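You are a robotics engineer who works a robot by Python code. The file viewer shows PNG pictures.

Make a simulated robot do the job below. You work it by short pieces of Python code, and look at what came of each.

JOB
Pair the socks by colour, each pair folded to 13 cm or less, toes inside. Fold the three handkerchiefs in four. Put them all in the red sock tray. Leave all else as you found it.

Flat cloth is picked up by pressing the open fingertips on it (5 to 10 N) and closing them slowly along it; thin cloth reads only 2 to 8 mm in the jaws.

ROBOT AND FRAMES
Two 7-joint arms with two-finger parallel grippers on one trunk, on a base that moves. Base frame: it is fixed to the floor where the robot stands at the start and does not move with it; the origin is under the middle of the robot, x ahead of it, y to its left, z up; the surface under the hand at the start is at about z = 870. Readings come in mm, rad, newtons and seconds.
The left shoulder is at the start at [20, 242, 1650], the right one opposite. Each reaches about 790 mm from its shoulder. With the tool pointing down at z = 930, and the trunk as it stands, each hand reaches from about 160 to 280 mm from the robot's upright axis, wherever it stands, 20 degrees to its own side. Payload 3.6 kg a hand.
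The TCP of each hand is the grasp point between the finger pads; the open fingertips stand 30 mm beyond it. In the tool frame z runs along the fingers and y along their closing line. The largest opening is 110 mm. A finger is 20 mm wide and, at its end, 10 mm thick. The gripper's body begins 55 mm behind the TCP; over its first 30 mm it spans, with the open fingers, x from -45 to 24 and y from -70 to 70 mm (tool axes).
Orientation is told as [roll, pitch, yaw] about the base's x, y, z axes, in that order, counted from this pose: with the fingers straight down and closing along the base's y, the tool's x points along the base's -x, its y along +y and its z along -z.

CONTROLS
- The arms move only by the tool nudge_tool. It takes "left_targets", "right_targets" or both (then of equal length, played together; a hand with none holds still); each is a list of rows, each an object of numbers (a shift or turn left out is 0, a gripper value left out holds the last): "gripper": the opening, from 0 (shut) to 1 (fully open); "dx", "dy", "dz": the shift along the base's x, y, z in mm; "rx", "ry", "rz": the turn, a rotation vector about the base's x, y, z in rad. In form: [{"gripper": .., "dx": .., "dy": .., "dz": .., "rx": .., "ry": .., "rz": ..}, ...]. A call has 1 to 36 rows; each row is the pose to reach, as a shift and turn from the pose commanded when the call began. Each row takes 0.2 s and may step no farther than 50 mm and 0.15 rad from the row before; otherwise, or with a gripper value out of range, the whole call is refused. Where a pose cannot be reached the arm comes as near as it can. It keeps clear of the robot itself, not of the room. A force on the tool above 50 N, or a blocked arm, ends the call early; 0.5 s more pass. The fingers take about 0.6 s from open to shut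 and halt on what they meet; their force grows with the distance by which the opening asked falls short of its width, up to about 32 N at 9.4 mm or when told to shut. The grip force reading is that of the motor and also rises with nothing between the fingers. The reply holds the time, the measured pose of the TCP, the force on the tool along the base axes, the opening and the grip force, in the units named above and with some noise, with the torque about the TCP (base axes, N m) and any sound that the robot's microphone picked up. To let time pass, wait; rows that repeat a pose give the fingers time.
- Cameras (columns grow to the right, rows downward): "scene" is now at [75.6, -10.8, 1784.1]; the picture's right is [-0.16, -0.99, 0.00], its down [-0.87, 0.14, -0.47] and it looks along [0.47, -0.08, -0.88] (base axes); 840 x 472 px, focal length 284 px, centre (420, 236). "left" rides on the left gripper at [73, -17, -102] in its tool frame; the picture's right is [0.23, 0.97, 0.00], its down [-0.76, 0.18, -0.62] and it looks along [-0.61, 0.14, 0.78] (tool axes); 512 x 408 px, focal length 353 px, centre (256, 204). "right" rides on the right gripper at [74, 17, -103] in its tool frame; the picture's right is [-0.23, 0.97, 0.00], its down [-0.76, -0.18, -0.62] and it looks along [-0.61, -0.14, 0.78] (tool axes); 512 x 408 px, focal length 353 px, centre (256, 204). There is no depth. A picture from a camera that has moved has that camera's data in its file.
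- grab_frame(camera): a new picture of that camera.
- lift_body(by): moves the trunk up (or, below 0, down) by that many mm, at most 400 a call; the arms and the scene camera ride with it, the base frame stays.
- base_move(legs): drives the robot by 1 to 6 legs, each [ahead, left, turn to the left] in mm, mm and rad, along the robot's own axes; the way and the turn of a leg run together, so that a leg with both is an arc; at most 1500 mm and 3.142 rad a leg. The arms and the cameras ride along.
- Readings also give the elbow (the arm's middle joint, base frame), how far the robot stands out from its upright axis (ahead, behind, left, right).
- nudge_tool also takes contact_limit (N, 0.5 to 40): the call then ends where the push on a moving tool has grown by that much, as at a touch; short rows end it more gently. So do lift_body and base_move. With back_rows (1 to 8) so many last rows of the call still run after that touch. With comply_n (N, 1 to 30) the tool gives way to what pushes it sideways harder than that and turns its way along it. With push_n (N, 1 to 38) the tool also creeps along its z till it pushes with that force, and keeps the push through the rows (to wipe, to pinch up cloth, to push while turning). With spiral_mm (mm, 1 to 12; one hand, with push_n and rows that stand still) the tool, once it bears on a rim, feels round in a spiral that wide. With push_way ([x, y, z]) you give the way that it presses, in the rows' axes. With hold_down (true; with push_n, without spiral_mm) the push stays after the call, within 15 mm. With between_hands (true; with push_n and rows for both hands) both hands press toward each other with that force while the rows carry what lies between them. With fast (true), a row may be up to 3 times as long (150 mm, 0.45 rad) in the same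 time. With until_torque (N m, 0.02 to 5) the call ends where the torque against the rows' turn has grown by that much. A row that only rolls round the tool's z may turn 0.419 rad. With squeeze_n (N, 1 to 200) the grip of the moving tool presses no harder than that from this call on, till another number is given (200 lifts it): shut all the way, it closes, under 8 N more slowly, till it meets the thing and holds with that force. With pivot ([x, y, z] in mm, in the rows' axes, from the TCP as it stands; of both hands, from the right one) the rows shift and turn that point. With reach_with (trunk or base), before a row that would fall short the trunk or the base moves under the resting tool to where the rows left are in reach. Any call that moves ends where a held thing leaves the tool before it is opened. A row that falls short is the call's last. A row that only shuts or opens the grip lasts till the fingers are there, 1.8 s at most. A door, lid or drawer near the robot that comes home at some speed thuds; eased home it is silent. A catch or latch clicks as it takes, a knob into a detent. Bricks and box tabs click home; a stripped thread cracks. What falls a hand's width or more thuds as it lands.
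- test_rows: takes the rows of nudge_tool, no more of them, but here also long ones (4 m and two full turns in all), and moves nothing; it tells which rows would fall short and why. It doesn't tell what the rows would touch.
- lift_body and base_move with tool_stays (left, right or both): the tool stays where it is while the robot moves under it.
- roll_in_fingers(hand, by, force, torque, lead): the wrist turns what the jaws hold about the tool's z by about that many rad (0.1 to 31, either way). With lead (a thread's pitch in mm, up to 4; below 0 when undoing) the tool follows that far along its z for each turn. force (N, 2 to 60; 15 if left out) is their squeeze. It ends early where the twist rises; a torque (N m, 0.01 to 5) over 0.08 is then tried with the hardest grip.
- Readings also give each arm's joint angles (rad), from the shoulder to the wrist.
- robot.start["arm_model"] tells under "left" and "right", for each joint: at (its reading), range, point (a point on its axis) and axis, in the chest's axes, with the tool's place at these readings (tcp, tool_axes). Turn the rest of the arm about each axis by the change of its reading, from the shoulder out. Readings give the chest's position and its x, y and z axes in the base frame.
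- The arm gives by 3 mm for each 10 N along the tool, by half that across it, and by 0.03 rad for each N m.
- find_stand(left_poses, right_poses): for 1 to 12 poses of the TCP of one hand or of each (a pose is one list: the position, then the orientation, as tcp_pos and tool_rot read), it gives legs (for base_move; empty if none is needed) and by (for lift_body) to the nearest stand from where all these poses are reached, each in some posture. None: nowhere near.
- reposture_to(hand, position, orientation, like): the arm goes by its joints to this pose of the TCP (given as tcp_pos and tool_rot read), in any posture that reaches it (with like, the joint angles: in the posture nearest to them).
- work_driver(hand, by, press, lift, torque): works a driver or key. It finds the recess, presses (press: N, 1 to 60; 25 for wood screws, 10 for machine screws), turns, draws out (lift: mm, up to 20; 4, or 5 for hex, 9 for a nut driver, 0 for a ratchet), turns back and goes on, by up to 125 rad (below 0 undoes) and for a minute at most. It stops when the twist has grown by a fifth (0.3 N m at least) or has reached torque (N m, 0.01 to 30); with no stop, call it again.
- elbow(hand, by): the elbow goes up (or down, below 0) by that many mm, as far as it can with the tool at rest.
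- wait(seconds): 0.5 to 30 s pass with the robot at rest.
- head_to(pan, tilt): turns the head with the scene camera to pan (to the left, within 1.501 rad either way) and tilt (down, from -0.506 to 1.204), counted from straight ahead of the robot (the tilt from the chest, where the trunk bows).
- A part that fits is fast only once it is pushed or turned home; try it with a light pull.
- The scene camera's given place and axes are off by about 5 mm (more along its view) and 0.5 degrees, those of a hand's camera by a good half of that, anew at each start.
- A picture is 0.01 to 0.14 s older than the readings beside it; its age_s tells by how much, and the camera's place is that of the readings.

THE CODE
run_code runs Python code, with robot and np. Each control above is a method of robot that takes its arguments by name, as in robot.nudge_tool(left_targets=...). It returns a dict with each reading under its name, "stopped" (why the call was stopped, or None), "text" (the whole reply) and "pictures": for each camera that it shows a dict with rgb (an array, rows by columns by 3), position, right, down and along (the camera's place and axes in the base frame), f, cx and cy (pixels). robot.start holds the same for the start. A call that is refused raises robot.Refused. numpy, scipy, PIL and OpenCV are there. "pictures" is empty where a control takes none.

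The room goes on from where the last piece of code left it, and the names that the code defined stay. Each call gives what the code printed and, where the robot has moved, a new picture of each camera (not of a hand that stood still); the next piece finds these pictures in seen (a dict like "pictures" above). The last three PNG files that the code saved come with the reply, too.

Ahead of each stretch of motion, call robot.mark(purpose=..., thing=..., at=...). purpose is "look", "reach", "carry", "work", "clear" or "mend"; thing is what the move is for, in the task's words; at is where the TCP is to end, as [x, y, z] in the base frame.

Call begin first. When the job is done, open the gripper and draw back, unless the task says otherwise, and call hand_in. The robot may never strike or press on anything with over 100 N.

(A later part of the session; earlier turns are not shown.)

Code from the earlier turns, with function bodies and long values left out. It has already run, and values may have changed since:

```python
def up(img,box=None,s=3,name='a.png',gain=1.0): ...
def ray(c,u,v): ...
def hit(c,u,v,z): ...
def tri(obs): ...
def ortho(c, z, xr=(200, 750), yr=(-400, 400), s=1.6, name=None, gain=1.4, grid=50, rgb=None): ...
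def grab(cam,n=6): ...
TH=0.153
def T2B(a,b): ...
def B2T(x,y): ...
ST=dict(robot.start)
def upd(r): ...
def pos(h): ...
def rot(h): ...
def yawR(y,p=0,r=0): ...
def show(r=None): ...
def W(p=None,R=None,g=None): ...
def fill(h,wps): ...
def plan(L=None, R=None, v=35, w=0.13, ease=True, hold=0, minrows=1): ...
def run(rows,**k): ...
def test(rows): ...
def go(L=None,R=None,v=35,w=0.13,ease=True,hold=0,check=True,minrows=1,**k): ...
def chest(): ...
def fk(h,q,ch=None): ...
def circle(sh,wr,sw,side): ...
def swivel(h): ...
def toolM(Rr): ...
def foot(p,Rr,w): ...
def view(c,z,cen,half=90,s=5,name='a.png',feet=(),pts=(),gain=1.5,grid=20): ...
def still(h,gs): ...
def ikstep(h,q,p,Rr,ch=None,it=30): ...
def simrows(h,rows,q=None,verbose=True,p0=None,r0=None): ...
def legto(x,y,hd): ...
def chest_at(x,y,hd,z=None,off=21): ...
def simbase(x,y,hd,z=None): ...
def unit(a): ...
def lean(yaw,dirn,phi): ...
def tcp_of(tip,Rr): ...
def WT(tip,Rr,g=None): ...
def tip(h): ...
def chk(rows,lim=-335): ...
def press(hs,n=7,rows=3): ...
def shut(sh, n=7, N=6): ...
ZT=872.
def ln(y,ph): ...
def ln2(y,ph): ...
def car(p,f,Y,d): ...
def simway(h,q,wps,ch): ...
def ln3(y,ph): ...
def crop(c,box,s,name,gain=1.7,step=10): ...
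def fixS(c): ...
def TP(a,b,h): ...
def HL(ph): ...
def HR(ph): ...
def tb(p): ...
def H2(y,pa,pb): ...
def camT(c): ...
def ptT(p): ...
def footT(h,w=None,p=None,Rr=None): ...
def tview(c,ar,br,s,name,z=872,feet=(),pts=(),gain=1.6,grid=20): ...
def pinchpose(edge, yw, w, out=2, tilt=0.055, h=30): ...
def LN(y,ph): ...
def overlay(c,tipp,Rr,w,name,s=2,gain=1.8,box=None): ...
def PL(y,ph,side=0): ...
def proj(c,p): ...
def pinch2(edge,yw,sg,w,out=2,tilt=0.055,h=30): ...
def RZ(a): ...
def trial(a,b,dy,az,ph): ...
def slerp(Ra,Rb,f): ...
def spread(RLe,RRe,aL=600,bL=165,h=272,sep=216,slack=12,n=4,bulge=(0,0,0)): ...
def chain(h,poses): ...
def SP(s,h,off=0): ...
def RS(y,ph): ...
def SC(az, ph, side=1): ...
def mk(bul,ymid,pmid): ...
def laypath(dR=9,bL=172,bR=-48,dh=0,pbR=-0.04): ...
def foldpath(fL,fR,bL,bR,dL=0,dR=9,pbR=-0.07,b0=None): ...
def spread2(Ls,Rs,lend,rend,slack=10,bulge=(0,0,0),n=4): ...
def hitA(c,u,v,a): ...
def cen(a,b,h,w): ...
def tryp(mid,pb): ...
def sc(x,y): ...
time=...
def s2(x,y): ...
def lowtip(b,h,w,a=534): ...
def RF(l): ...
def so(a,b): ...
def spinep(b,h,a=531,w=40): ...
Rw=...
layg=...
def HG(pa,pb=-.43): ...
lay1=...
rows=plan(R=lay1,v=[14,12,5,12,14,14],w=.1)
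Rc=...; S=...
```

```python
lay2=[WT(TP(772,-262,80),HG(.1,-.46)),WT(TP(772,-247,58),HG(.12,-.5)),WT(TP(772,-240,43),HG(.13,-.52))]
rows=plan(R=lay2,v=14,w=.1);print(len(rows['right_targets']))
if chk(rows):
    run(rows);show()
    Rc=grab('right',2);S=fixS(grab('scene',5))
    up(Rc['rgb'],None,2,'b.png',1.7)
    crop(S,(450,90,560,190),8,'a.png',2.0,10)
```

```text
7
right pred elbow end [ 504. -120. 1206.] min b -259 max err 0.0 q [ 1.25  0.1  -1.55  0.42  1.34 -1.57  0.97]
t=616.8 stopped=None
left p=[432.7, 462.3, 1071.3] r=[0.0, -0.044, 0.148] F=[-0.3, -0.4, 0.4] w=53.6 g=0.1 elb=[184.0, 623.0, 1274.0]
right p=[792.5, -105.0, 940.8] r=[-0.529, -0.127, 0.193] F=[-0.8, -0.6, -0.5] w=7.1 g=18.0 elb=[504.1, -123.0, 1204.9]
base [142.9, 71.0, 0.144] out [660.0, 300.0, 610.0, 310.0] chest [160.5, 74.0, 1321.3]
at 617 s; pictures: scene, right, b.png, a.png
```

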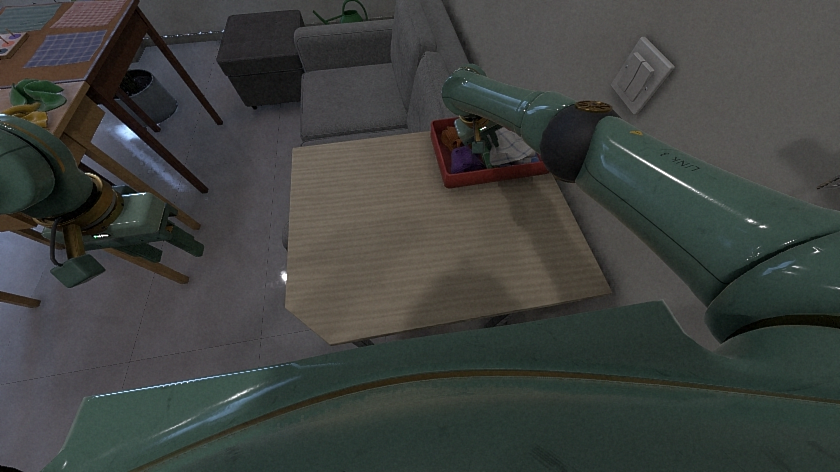

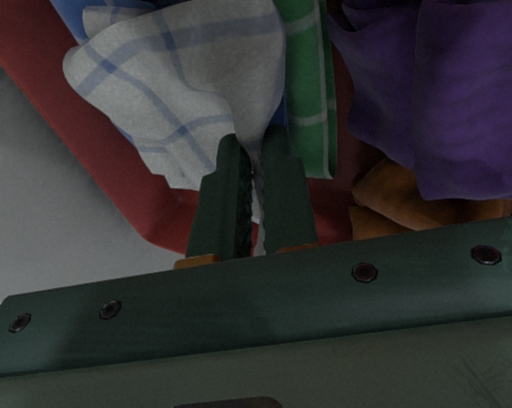

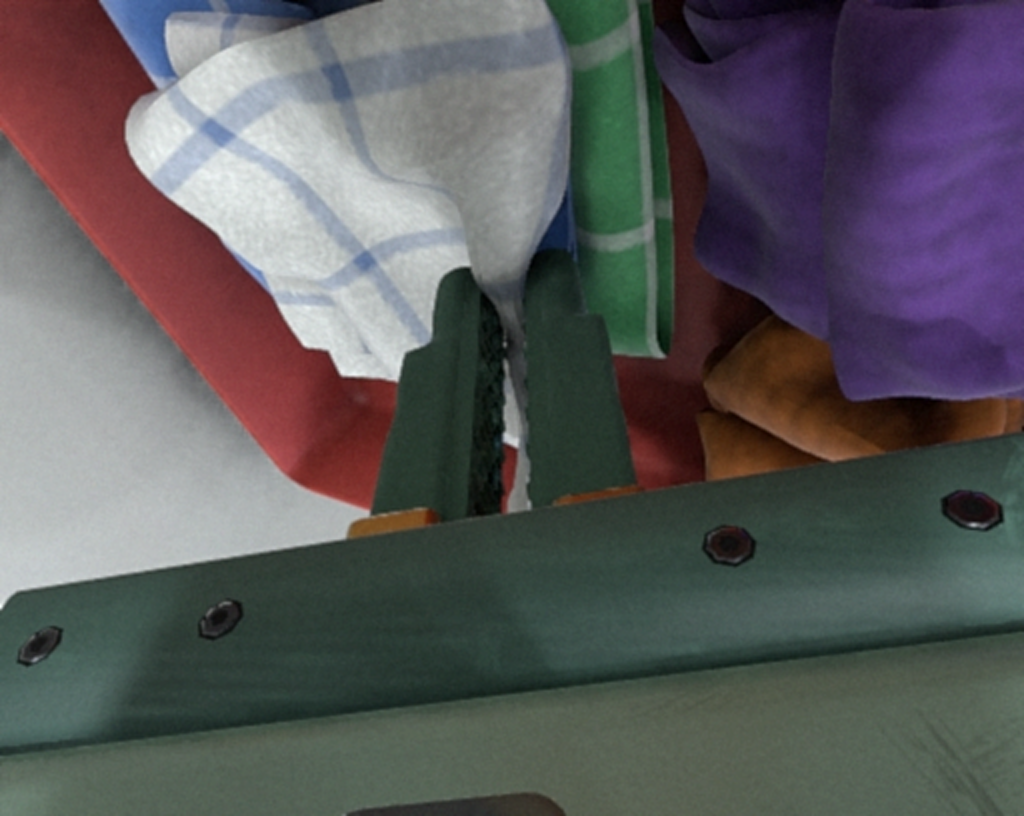

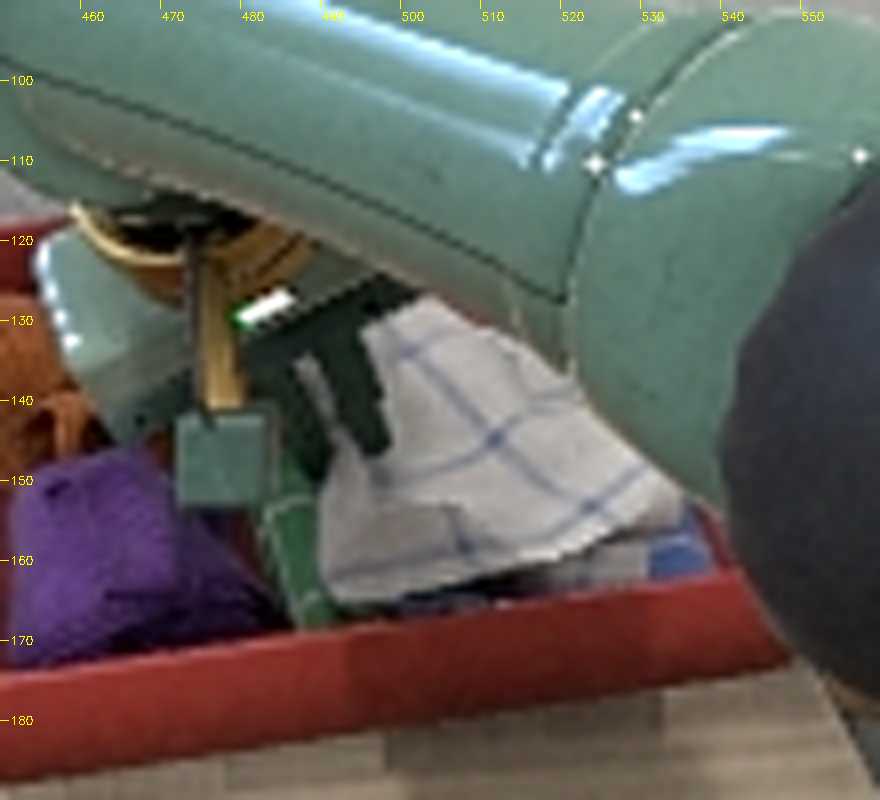

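```python
rel=[WT(TP(772,-238,43),HG(.13,-.52),24),WT(TP(772,-222,45),HG(.14,-.5),26),WT(TP(771,-214,58),HG(.15,-.46),26),WT(TP(765,-205,105),HG(.15,-.35),28),WT(TP(735,-215,160),HG(.1,-.15),36)]
rows=plan(R=rel,v=[2,8,10,25,32],w=.1);print(len(rows['right_targets']),[round(r['gripper']*110) for r in rows['right_targets']])
if chk(rows):
    robot.mark(purpose='clear',thing='folded grey handkerchief',at=rel[-1][0].round().tolist())
    run(rows);show()
    Rc=grab('right',3);S=fixS(grab('scene',6))
    up(Rc['rgb'],None,2,'b.png',1.7)
    crop(S,(420,90,570,200),6.5,'a.png',2.0,10)
```

```text
10 [14, 25, 26, 26, 26, 27, 28, 31, 34, 36]
right pred elbow end [ 507. -253. 1252.] min b -328 max err 0.0 q [ 1.35  0.53 -1.32  1.19  1.76 -1.94  1.27]
t=619.3 stopped=None
left p=[432.6, 462.1, 1071.4] r=[0.0, -0.044, 0.148] F=[-0.1, -0.2, 0.3] w=53.6 g=0.0 elb=[184.0, 623.0, 1274.0]
right p=[756.0, -97.5, 1061.9] r=[-0.143, -0.107, 0.138] F=[-0.8, -0.4, -0.4] w=34.5 g=0.1 elb=[508.0, -257.0, 1258.0]
base [142.9, 71.0, 0.144] out [620.0, 300.0, 610.0, 450.0] chest [160.5, 73.7, 1321.2]
at 619 s; pictures: scene, right, b.png, a.png
```

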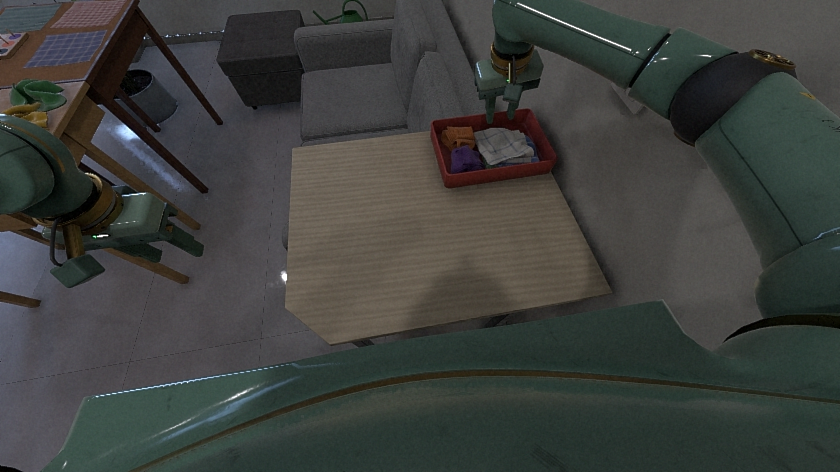

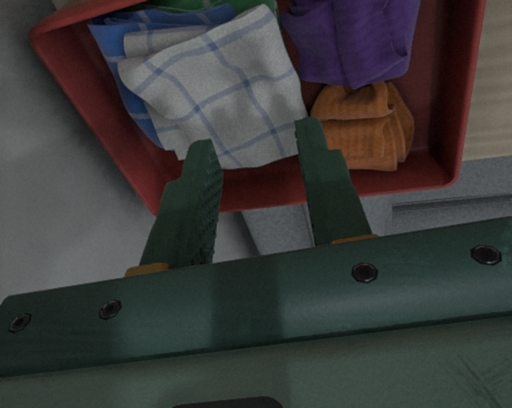

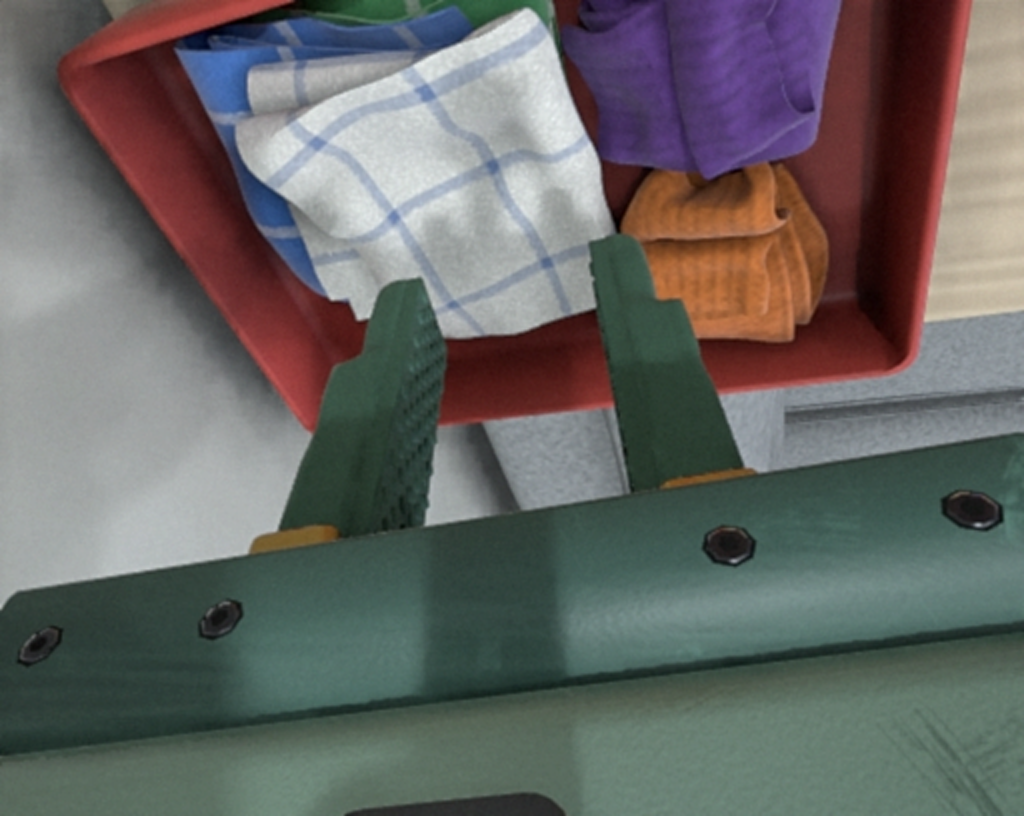

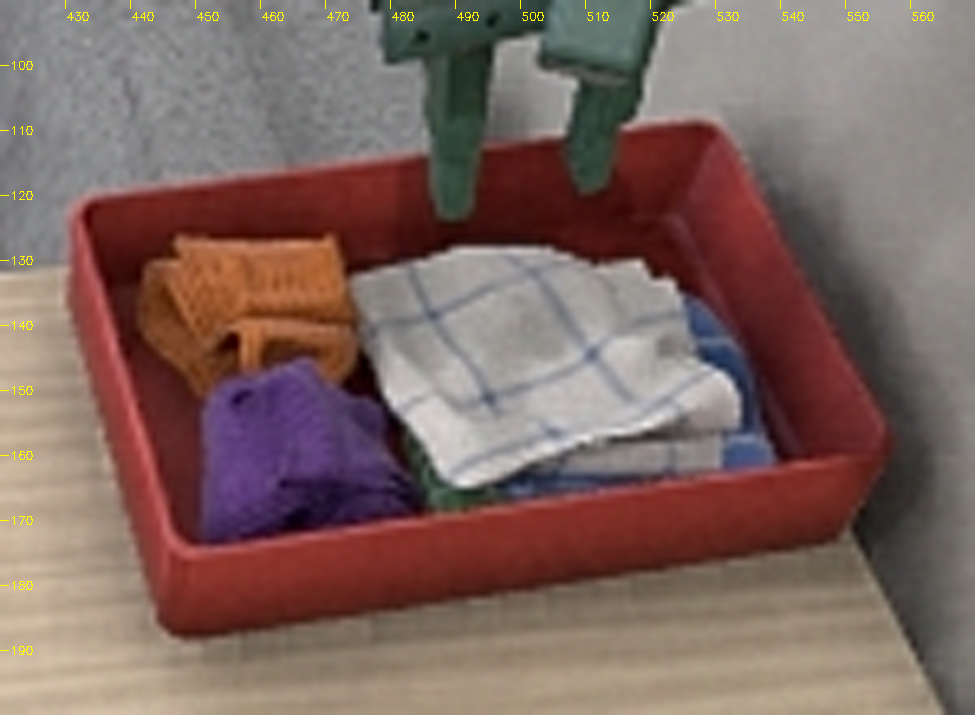

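```python
S=fixS(grab('scene',14));Rc=grab('right',6)
crop(S,(468,120,545,172),13,'a.png',1.9,5)
crop(Rc,(80,0,330,190),4,'b.png',1.7,10)
tview(Rc,(680,890),(-390,-170),4.5,'c.png',z=ZT+35,gain=1.7)
```

```text
at 619 s; pictures: a.png, b.png, c.png
```

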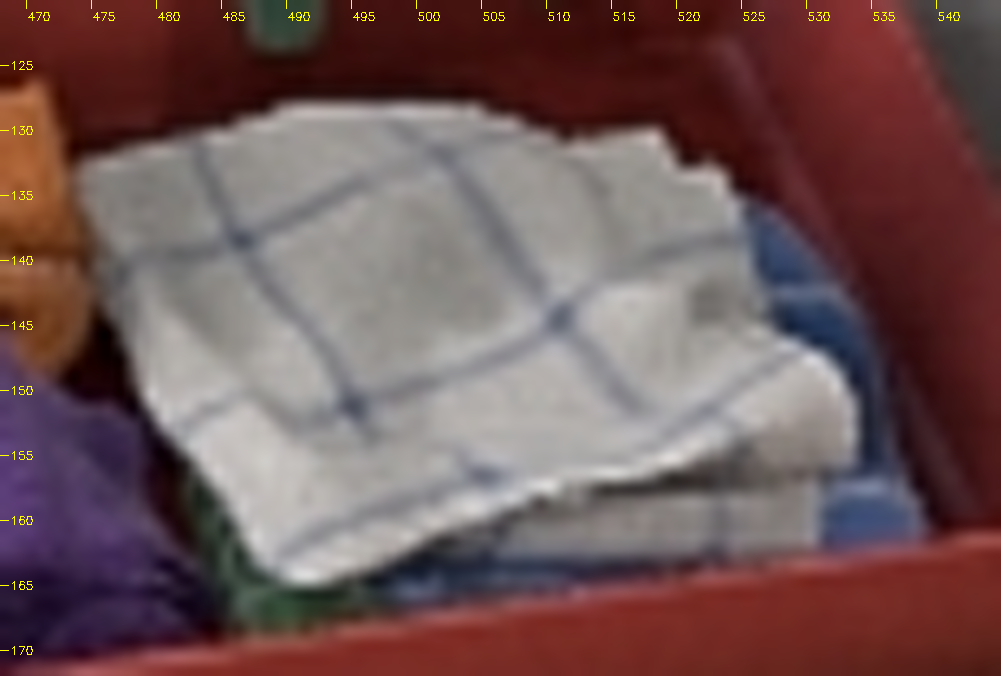

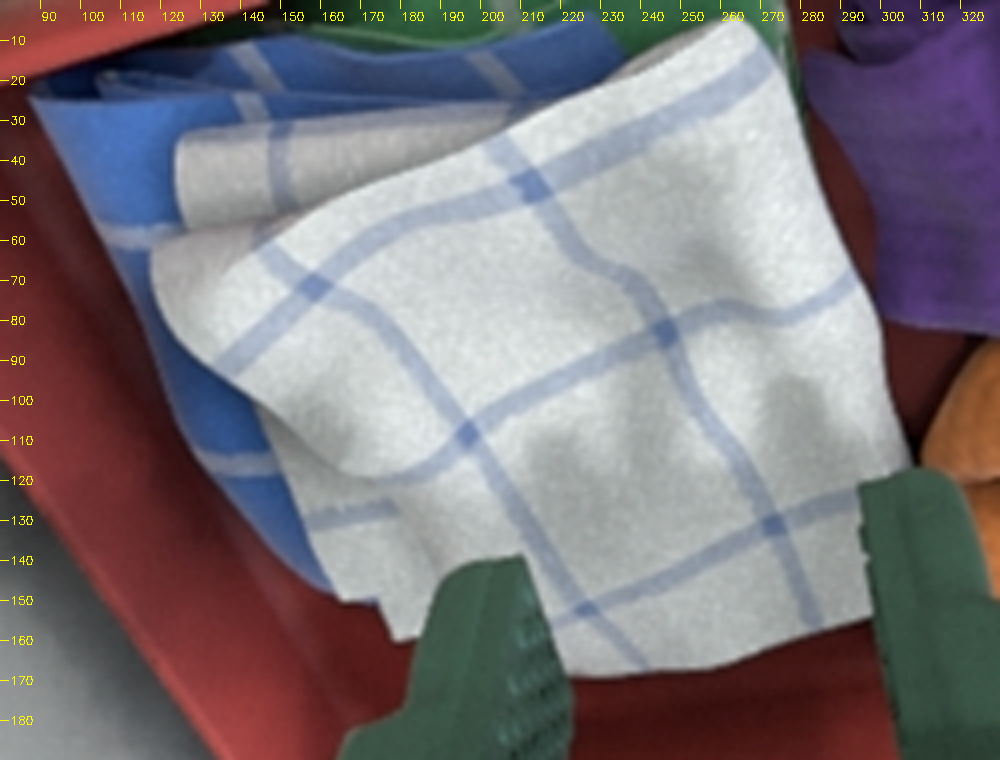

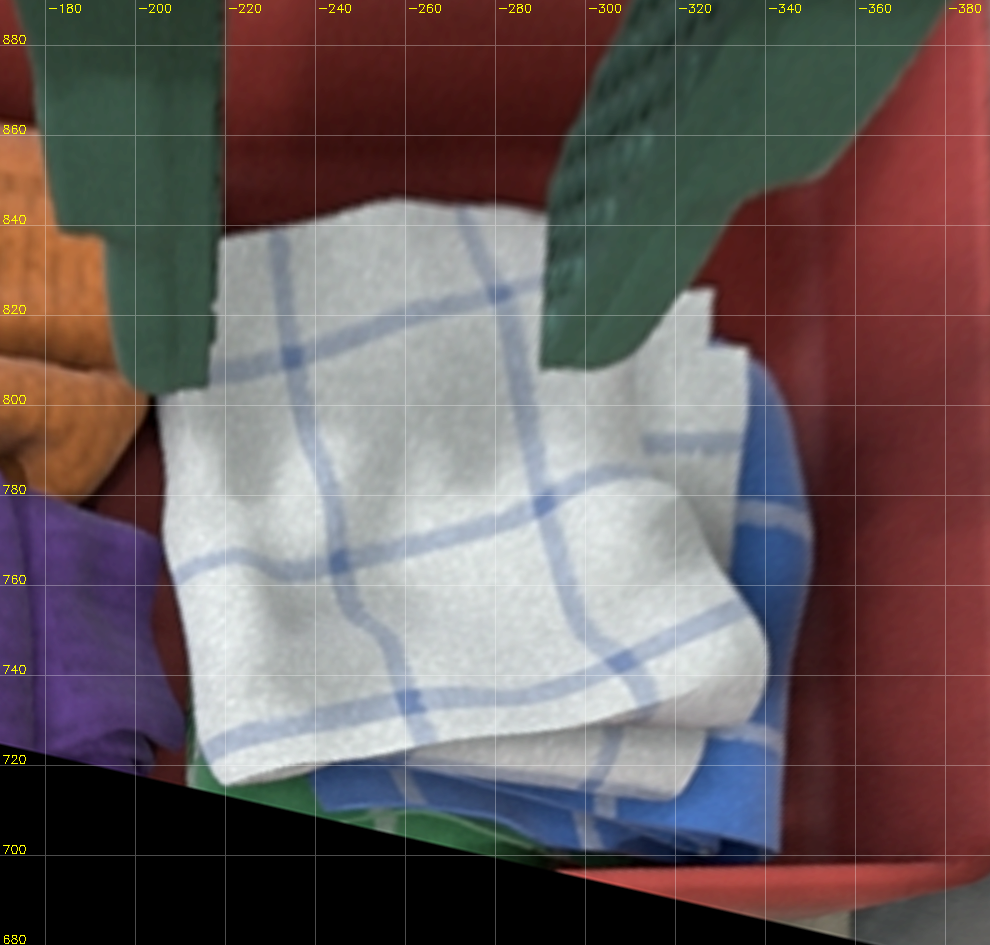

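```python
for n,s_,r_ in [('x far-left',(486,138),(272,131)),('x far-right',(501.5,131.3),(225.5,152)),('x mid-left',(494.7,151),(246,83)),('x mid-right',(510.5,144),(196.5,108)),('tube left',(504.8,156),(212,46)),('tube right',(522.3,151),(158,71.5)),('tube end',(528.5,146.5),(134.5,92)),('lowA corner',(523,132.7),(165,150)),('lowB corner',(518.3,129.7),(178,159.5)),('lowA line',(524.8,138),(156.5,130)),('low tube end',(530.3,159.5),(123.5,40)),('spine corner',(490.5,164.3),(263,5))]:
    p,e=tri([(S,*s_),(Rc,*r_)]);print(n,tb(p),e)
for h in (20,30): print(tb(hit(S,473.5,132.3,ZT+h)),tb(hit(S,510,130.5,ZT+h)))
```

```text
x far-left [ 816. -239.   24.] [np.float64(1.0), np.float64(1.0)]
x far-right [ 826. -284.   32.] [np.float64(1.2), np.float64(1.2)]
x mid-left [ 773. -252.   16.] [np.float64(1.6), np.float64(1.6)]
x mid-right [ 783. -298.   23.] [np.float64(1.5), np.float64(1.5)]
tube left [ 733. -263.   36.] [np.float64(1.3), np.float64(1.3)]
tube right [ 743. -312.   34.] [np.float64(2.8), np.float64(2.8)]
tube end [ 754. -335.   36.] [np.float64(0.4), np.float64(0.4)]
lowA corner [ 824. -350.   17.] [np.float64(1.8), np.float64(1.8)]
lowB corner [ 835. -339.   20.] [np.float64(1.3), np.float64(1.3)]
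lowA line [ 798. -344.   23.] [np.float64(1.7), np.float64(1.7)]
low tube end [ 718. -330.   26.] [np.float64(1.3), np.float64(1.3)]
spine corner [ 717. -222.   29.] [np.float64(0.7), np.float64(0.7)]
[ 847. -214.   20.] [ 837. -317.   20.]
[ 836. -209.   30.] [ 826. -310.   30.]
at 619 s; pictures: none, as the robot has not moved
```

```python
RcA,SA=Rc,S
Rm=H2(TH,.46,-.08);Mm=toolM(Rm)
def edgept(a,b,h,R_=Rm): return WT(TP(a,b,h)-toolM(R_)[:,0]*9,R_,0)
Rw=[WT(TP(790,-255,110),H2(TH,.32,-.12),14),edgept(818,-285,48)]
sl=[edgept(818,-285,25),edgept(804,-315,21),edgept(800,-315,70)]
chain('right',Rw+sl)
print(test(plan(R=Rw+sl,v=30)))
rows=plan(R=Rw,v=[30,20],w=.1)
if chk(rows):
    robot.mark(purpose='mend',thing='top layer of the grey handkerchief',at=sl[1][0].round().tolist())
    run(rows);show()
    Rc=grab('right',4);S=fixS(grab('scene',6))
    crop(Rc,(0,0,512,270),2,'b.png',1.8,20)
    crop(S,(420,90,570,200),6.5,'a.png',2.0,10)
```

```text
right [ 781. -252.  138.] [ 1.26  0.55 -1.32  1.04  1.44 -1.47  0.93] 0.0 elb [ 453. -333.  356.]
right [ 813. -283.   79.] [ 1.17  0.47 -1.29  0.74  1.3  -1.05  0.62] 0.0 elb [ 453. -310.  329.]
right [ 813. -283.   56.] [ 1.15  0.41 -1.29  0.62  1.3  -0.98  0.54] 0.0 elb [ 456. -294.  320.]
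right [ 799. -313.   52.] [ 1.12  0.51 -1.28  0.71  1.31 -0.97  0.53] 0.0 elb [ 442. -322.  317.]
right [ 795. -313.  101.] [ 1.17  0.62 -1.28  0.94  1.32 -1.12  0.68] 0.0 elb [ 434. -353.  337.]
every row is in reach
right pred elbow end [ 495. -237. 1200.] min b -334 max err 0.0 q [ 1.17  0.47 -1.28  0.74  1.3  -1.06  0.62]
t=621.6 stopped=None
left p=[432.7, 461.9, 1071.5] r=[0.0, -0.044, 0.148] F=[-0.2, -0.1, 0.5] w=53.6 g=0.0 elb=[184.0, 623.0, 1274.0]
right p=[846.4, -155.4, 950.9] r=[-0.093, -0.457, 0.189] F=[-1.7, -0.5, -0.6] w=0.0 g=24.6 elb=[495.1, -236.9, 1200.1]
base [142.9, 71.0, 0.144] out [690.0, 300.0, 610.0, 420.0] chest [160.6, 73.6, 1321.2]
at 622 s; pictures: scene, right, b.png, a.png
```

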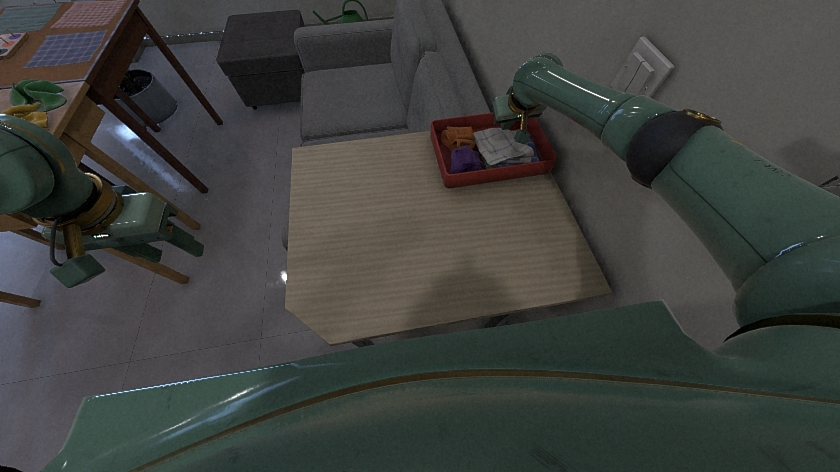

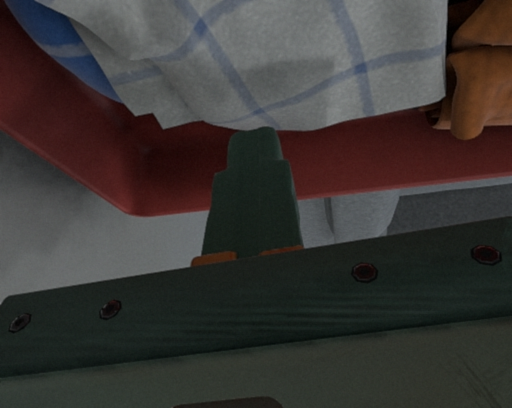

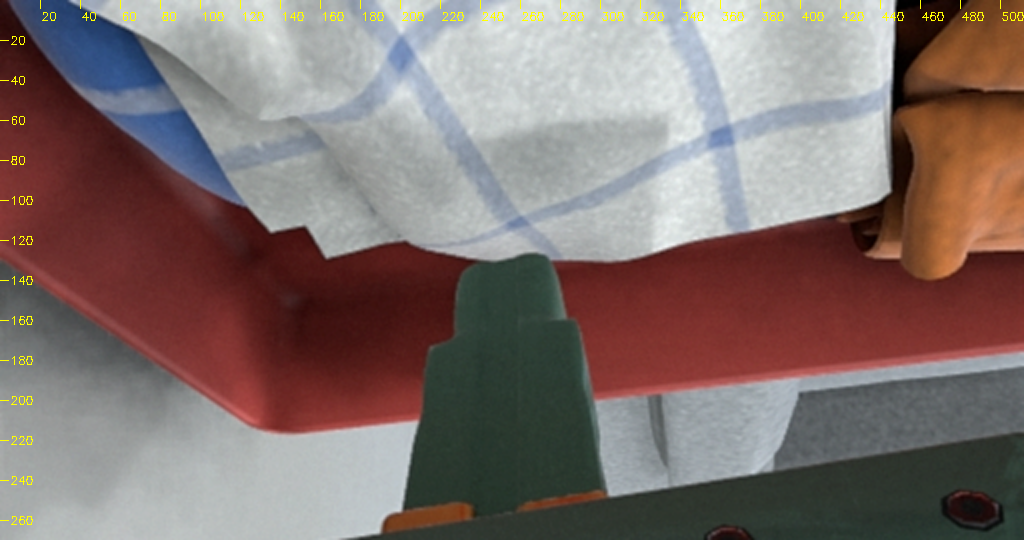

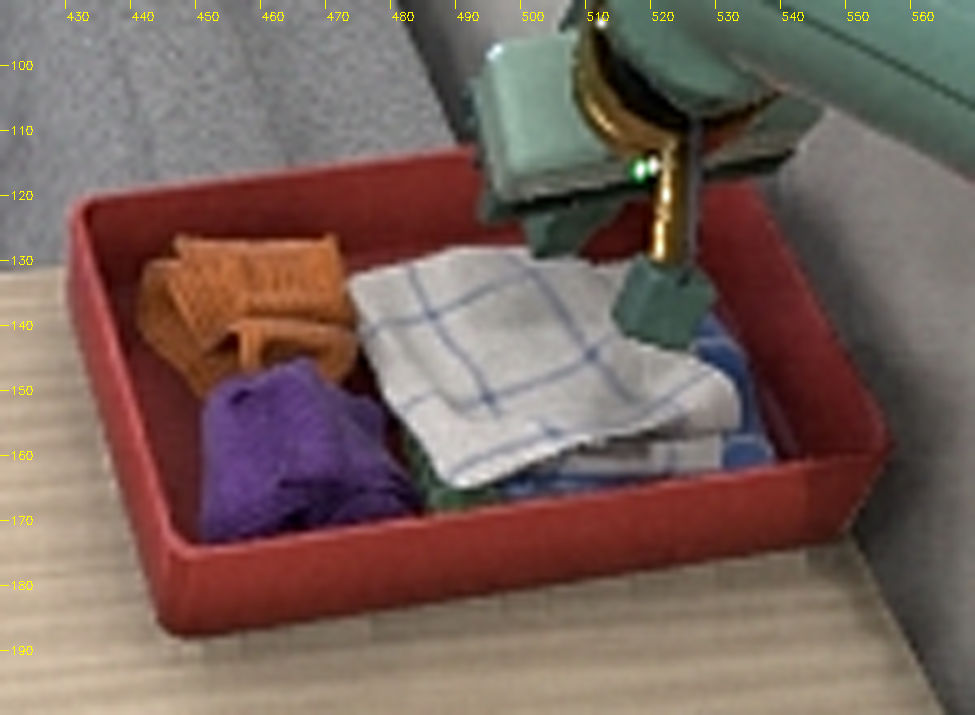

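```python
show();print(tb(tip('right')))
Rc=grab('right',4)
for n,a_,b_ in [('x far-right',(225.5,152),(256.5,111.5)),('x far-left',(272,131),(360,68)),('x mid-right',(196.5,108),(200.5,27)),('lowA corner',(165,150),(135,116)),('lowB corner',(178,159.5),(163,128.5)),('lowA line',(156.5,130),(110,80)),('far edge at line',(241,167),(276,129))]:
    p,e=tri([(RcA,*a_),(Rc,*b_)]);print(n,tb(p),e)
crop(Rc,(90,0,330,170),4.2,'b.png',1.8,10)
```

```text
t=621.6 stopped=None
left p=[432.7, 461.9, 1071.5] r=[0.0, -0.044, 0.148] F=[-0.2, -0.1, 0.5] w=53.6 g=0.0 elb=[184.0, 623.0, 1274.0]
right p=[846.4, -155.4, 950.9] r=[-0.093, -0.457, 0.189] F=[-1.7, -0.5, -0.6] w=0.0 g=24.6 elb=[495.1, -236.9, 1200.1]
base [142.9, 71.0, 0.144] out [690.0, 300.0, 610.0, 420.0] chest [160.6, 73.6, 1321.2]
[ 826. -285.   52.]
x far-right [ 827. -284.   31.] [np.float64(0.4), np.float64(0.4)]
x far-left [ 816. -238.   26.] [np.float64(0.4), np.float64(0.4)]
x mid-right [ 780. -293.   31.] [np.float64(0.4), np.float64(0.4)]
lowA corner [ 811. -335.   37.] [np.float64(0.3), np.float64(0.3)]
lowB corner [ 825. -329.   35.] [np.float64(0.3), np.float64(0.3)]
lowA line [ 790. -333.   37.] [np.float64(0.0), np.float64(0.0)]
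far edge at line [ 854. -279.   22.] [np.float64(0.6), np.float64(0.6)]
at 622 s; pictures: b.png
```

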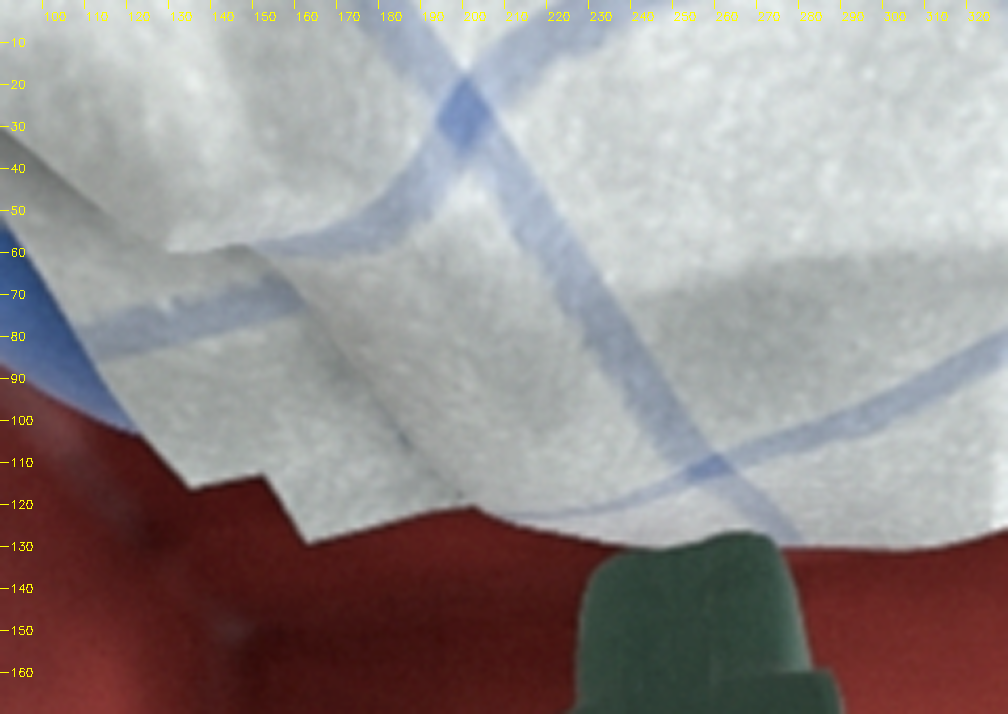

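```python
F0=np.array(ST['right_force'])
go(R=[edgept(818,-285,24)],v=12)
print('F',np.array(ST['right_force'])-F0,tb(tip('right')))
R1c=grab('right',3);crop(R1c,(0,0,512,270),2,'a.png',1.8,20)
if (np.array(ST['right_force'])-F0)[2]<0.8:
    rows=plan(R=[edgept(800,-308,24)],v=6)
    if chk(rows):
        run(rows);print('F',np.array(ST['right_force'])-F0,tb(tip('right')))
        R2c=grab('right',3);crop(R2c,(0,0,512,270),2,'b.png',1.8,20)
        S=fixS(grab('scene',6));crop(S,(420,90,570,200),6.5,'c.png',2.0,10)
```

```text
F [ 0.8 -0.1  0.4] [ 826. -285.   27.]
right pred elbow end [ 483. -258. 1188.] min b -328 max err 0.0 q [ 1.11  0.53 -1.27  0.79  1.27 -1.    0.6 ]
F [0.5 0.2 0.3] [ 807. -307.   28.]
at 624 s; pictures: scene, right, a.png, b.png, c.png
```

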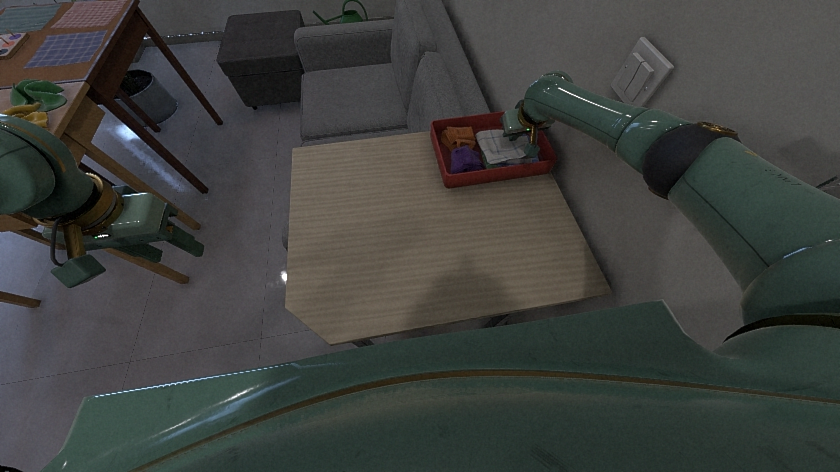

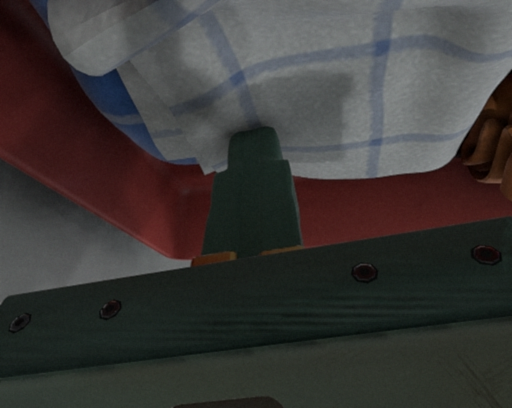

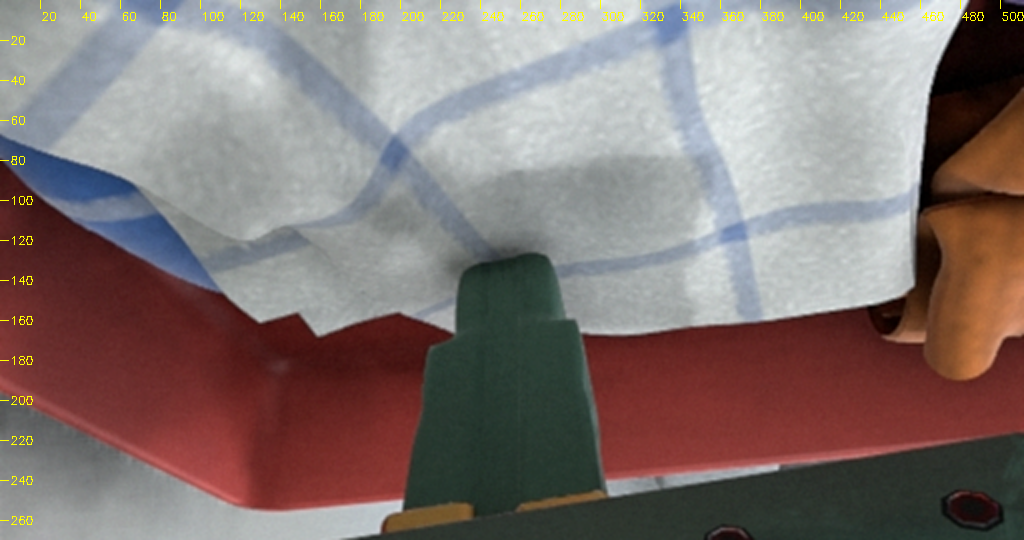

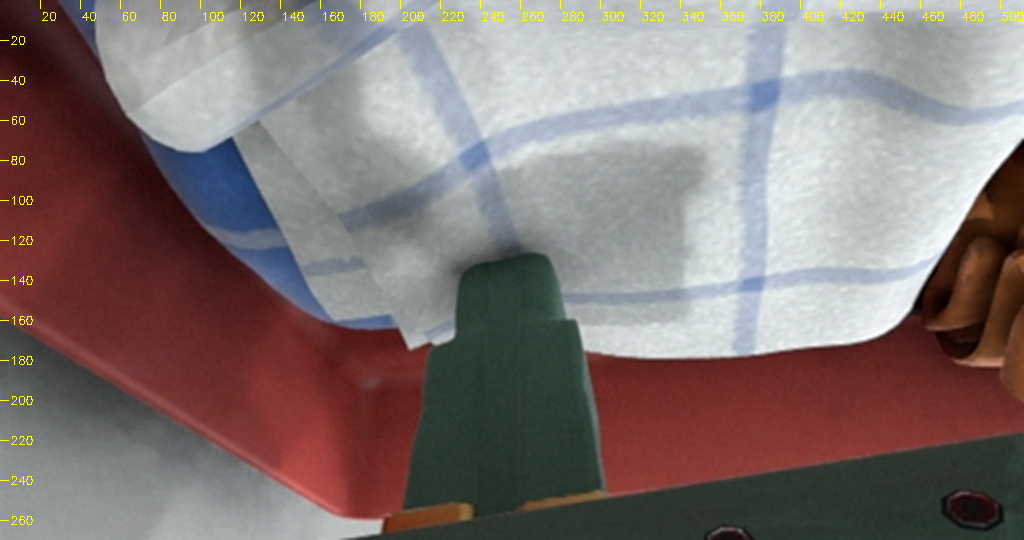

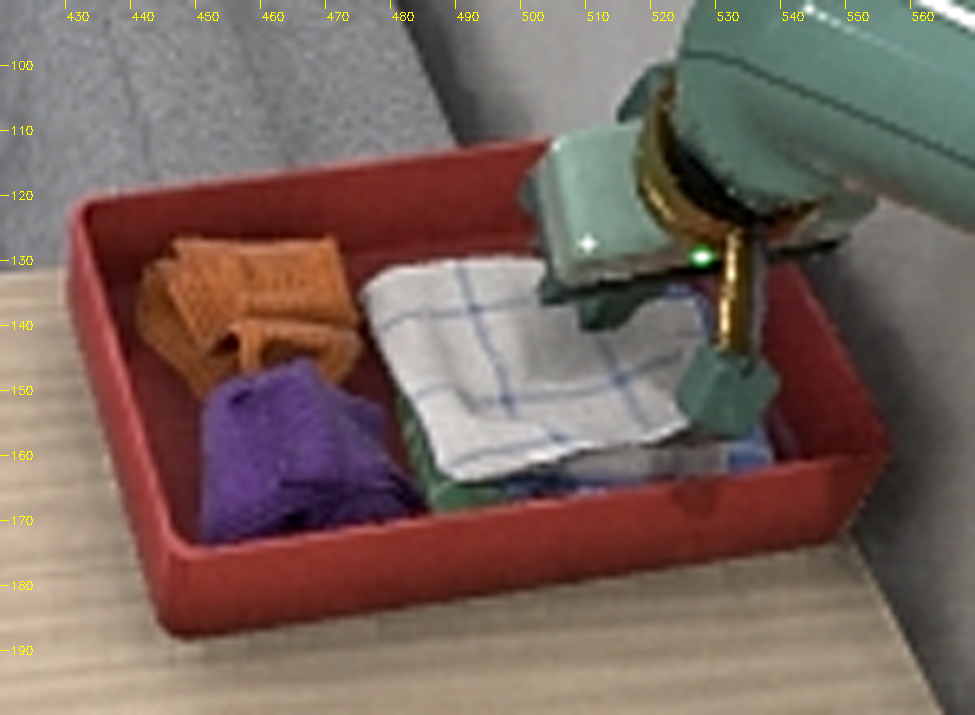

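```python
Rw=[edgept(803,-307,42),WT(TP(808,-280,100),H2(TH,.34,-.15),20),WT(TP(765,-215,160),H2(TH,.15,-.18),60),WT(TP(735,-185,190),H2(TH,.08,-.18),90)]
rows=plan(R=Rw,v=[10,28,34,30],w=.1)
if chk(rows):
    robot.mark(purpose='clear',thing='grey handkerchief',at=Rw[-1][0].round().tolist())
    run(rows);show()
    Rc=grab('right',5);S=fixS(grab('scene',10))
    up(Rc['rgb'],None,2,'b.png',1.7)
    crop(S,(420,90,570,200),6.5,'a.png',2.0,10)
    tview(Rc,(670,900),(-400,-90),3.3,'c.png',z=ZT+32,gain=1.7)
```

```text
right pred elbow end [ 518. -230. 1273.] min b -334 max err 0.0 q [ 1.44  0.45 -1.37  1.16  1.87 -2.04  1.35]
t=626.7 stopped=None
left p=[432.7, 462.1, 1071.4] r=[0.0, -0.044, 0.149] F=[0.1, -0.1, 0.2] w=53.6 g=0.2 elb=[184.0, 623.0, 1274.0]
right p=[751.8, -66.1, 1091.5] r=[-0.187, -0.082, 0.169] F=[-0.6, -0.7, -0.5] w=89.5 g=0.0 elb=[518.0, -231.1, 1273.0]
base [142.9, 71.0, 0.144] out [620.0, 300.0, 610.0, 430.0] chest [160.5, 73.8, 1321.3]
at 627 s; pictures: scene, right, b.png, a.png, c.png
```

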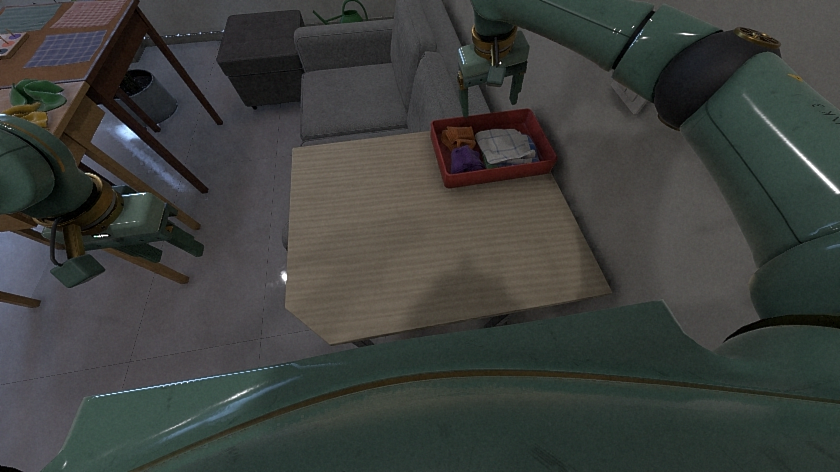

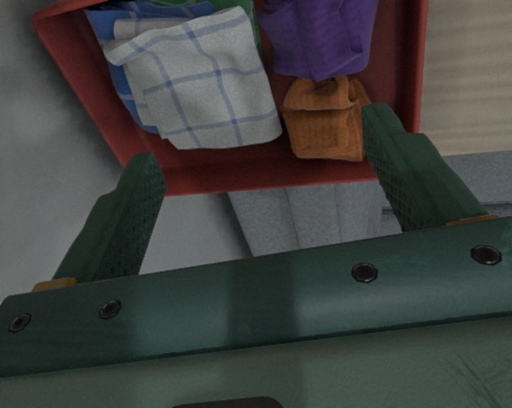

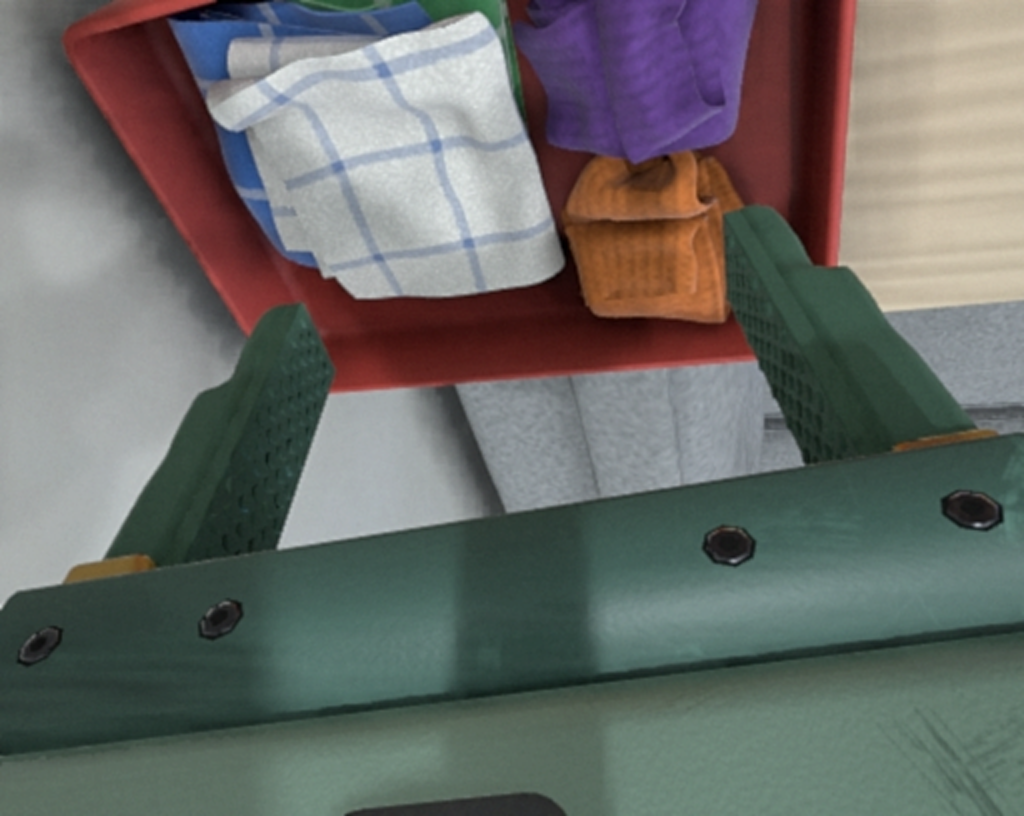

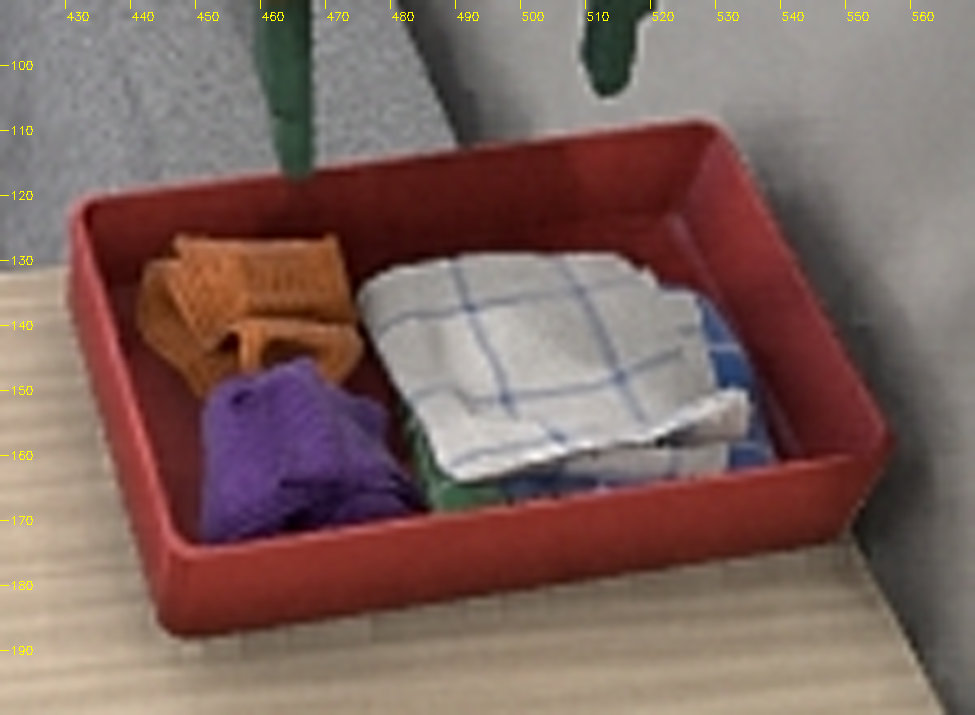

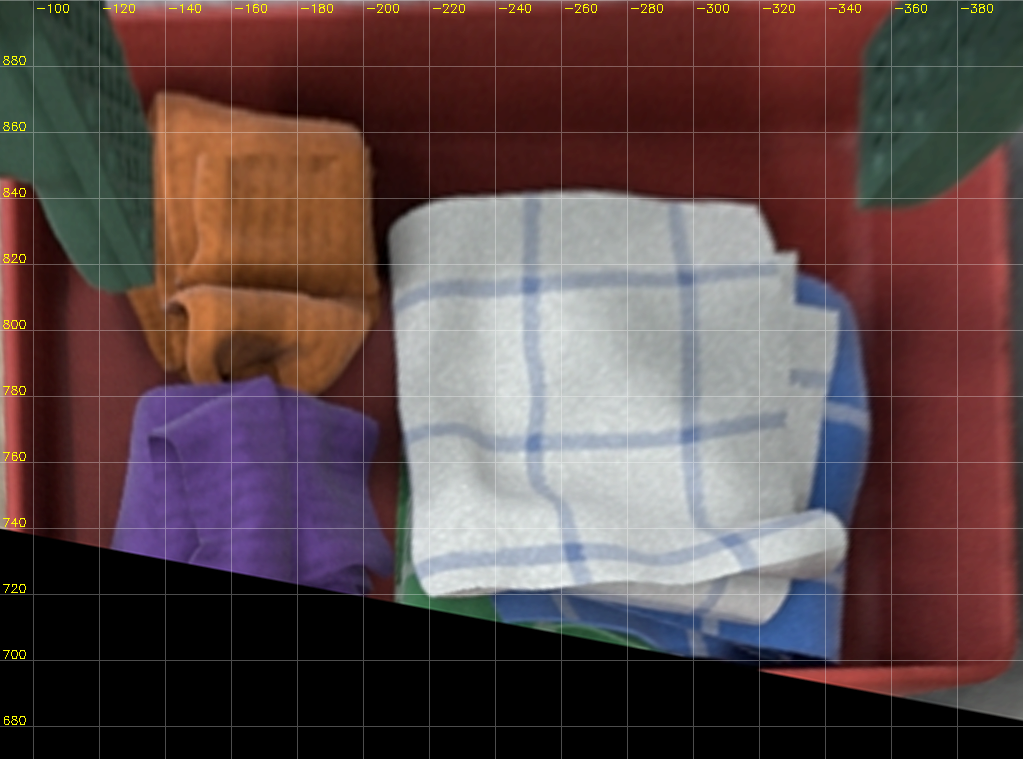

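```python
S=fixS(grab('scene',16));Rc=grab('right',6)
crop(S,(468,120,545,172),13,'a.png',1.9,5)
crop(Rc,(70,0,300,165),4.4,'b.png',1.7,10)
for n,s_,r_ in [('L4 corner',(515,129),(177,148.5)),('L2 corner',(520,131.5),(161,138)),('L3 corner',(527.3,134.8),(142.5,125)),('top tube end',(534,150.5),(104,46)),('tube x',(505.5,157),(190,35)),('x far-right',(508.7,135),(189,129)),('x mid-right',(515.3,148),(169,83))]:
    p,e=tri([(S,*s_),(Rc,*r_)]);print(n,tb(p),e)
for n,a_,b_ in [('L3 corner',(163,159),(142.5,125)),('L2 corner',(204,174),(161,138))]:
    p,e=tri([(R2c,*a_),(Rc,*b_)]);print(n,'two hand views',tb(p),e)
```

```text
L4 corner [ 855. -340.    5.] [np.float64(2.4), np.float64(2.4)]
L2 corner [ 833. -345.   14.] [np.float64(1.4), np.float64(1.4)]
L3 corner [ 814. -358.   17.] [np.float64(2.3), np.float64(2.3)]
top tube end [ 722. -331.   52.] [np.float64(2.1), np.float64(2.1)]
tube x [ 732. -266.   32.] [np.float64(0.8), np.float64(0.8)]
x far-right [ 827. -310.   13.] [np.float64(1.4), np.float64(1.4)]
x mid-right [ 776. -312.   13.] [np.float64(1.9), np.float64(1.9)]
L3 corner two hand views [ 809. -350.   25.] [np.float64(0.3), np.float64(0.3)]
L2 corner two hand views [ 826. -337.   25.] [np.float64(0.2), np.float64(0.2)]
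at 627 s; pictures: a.png, b.png
```

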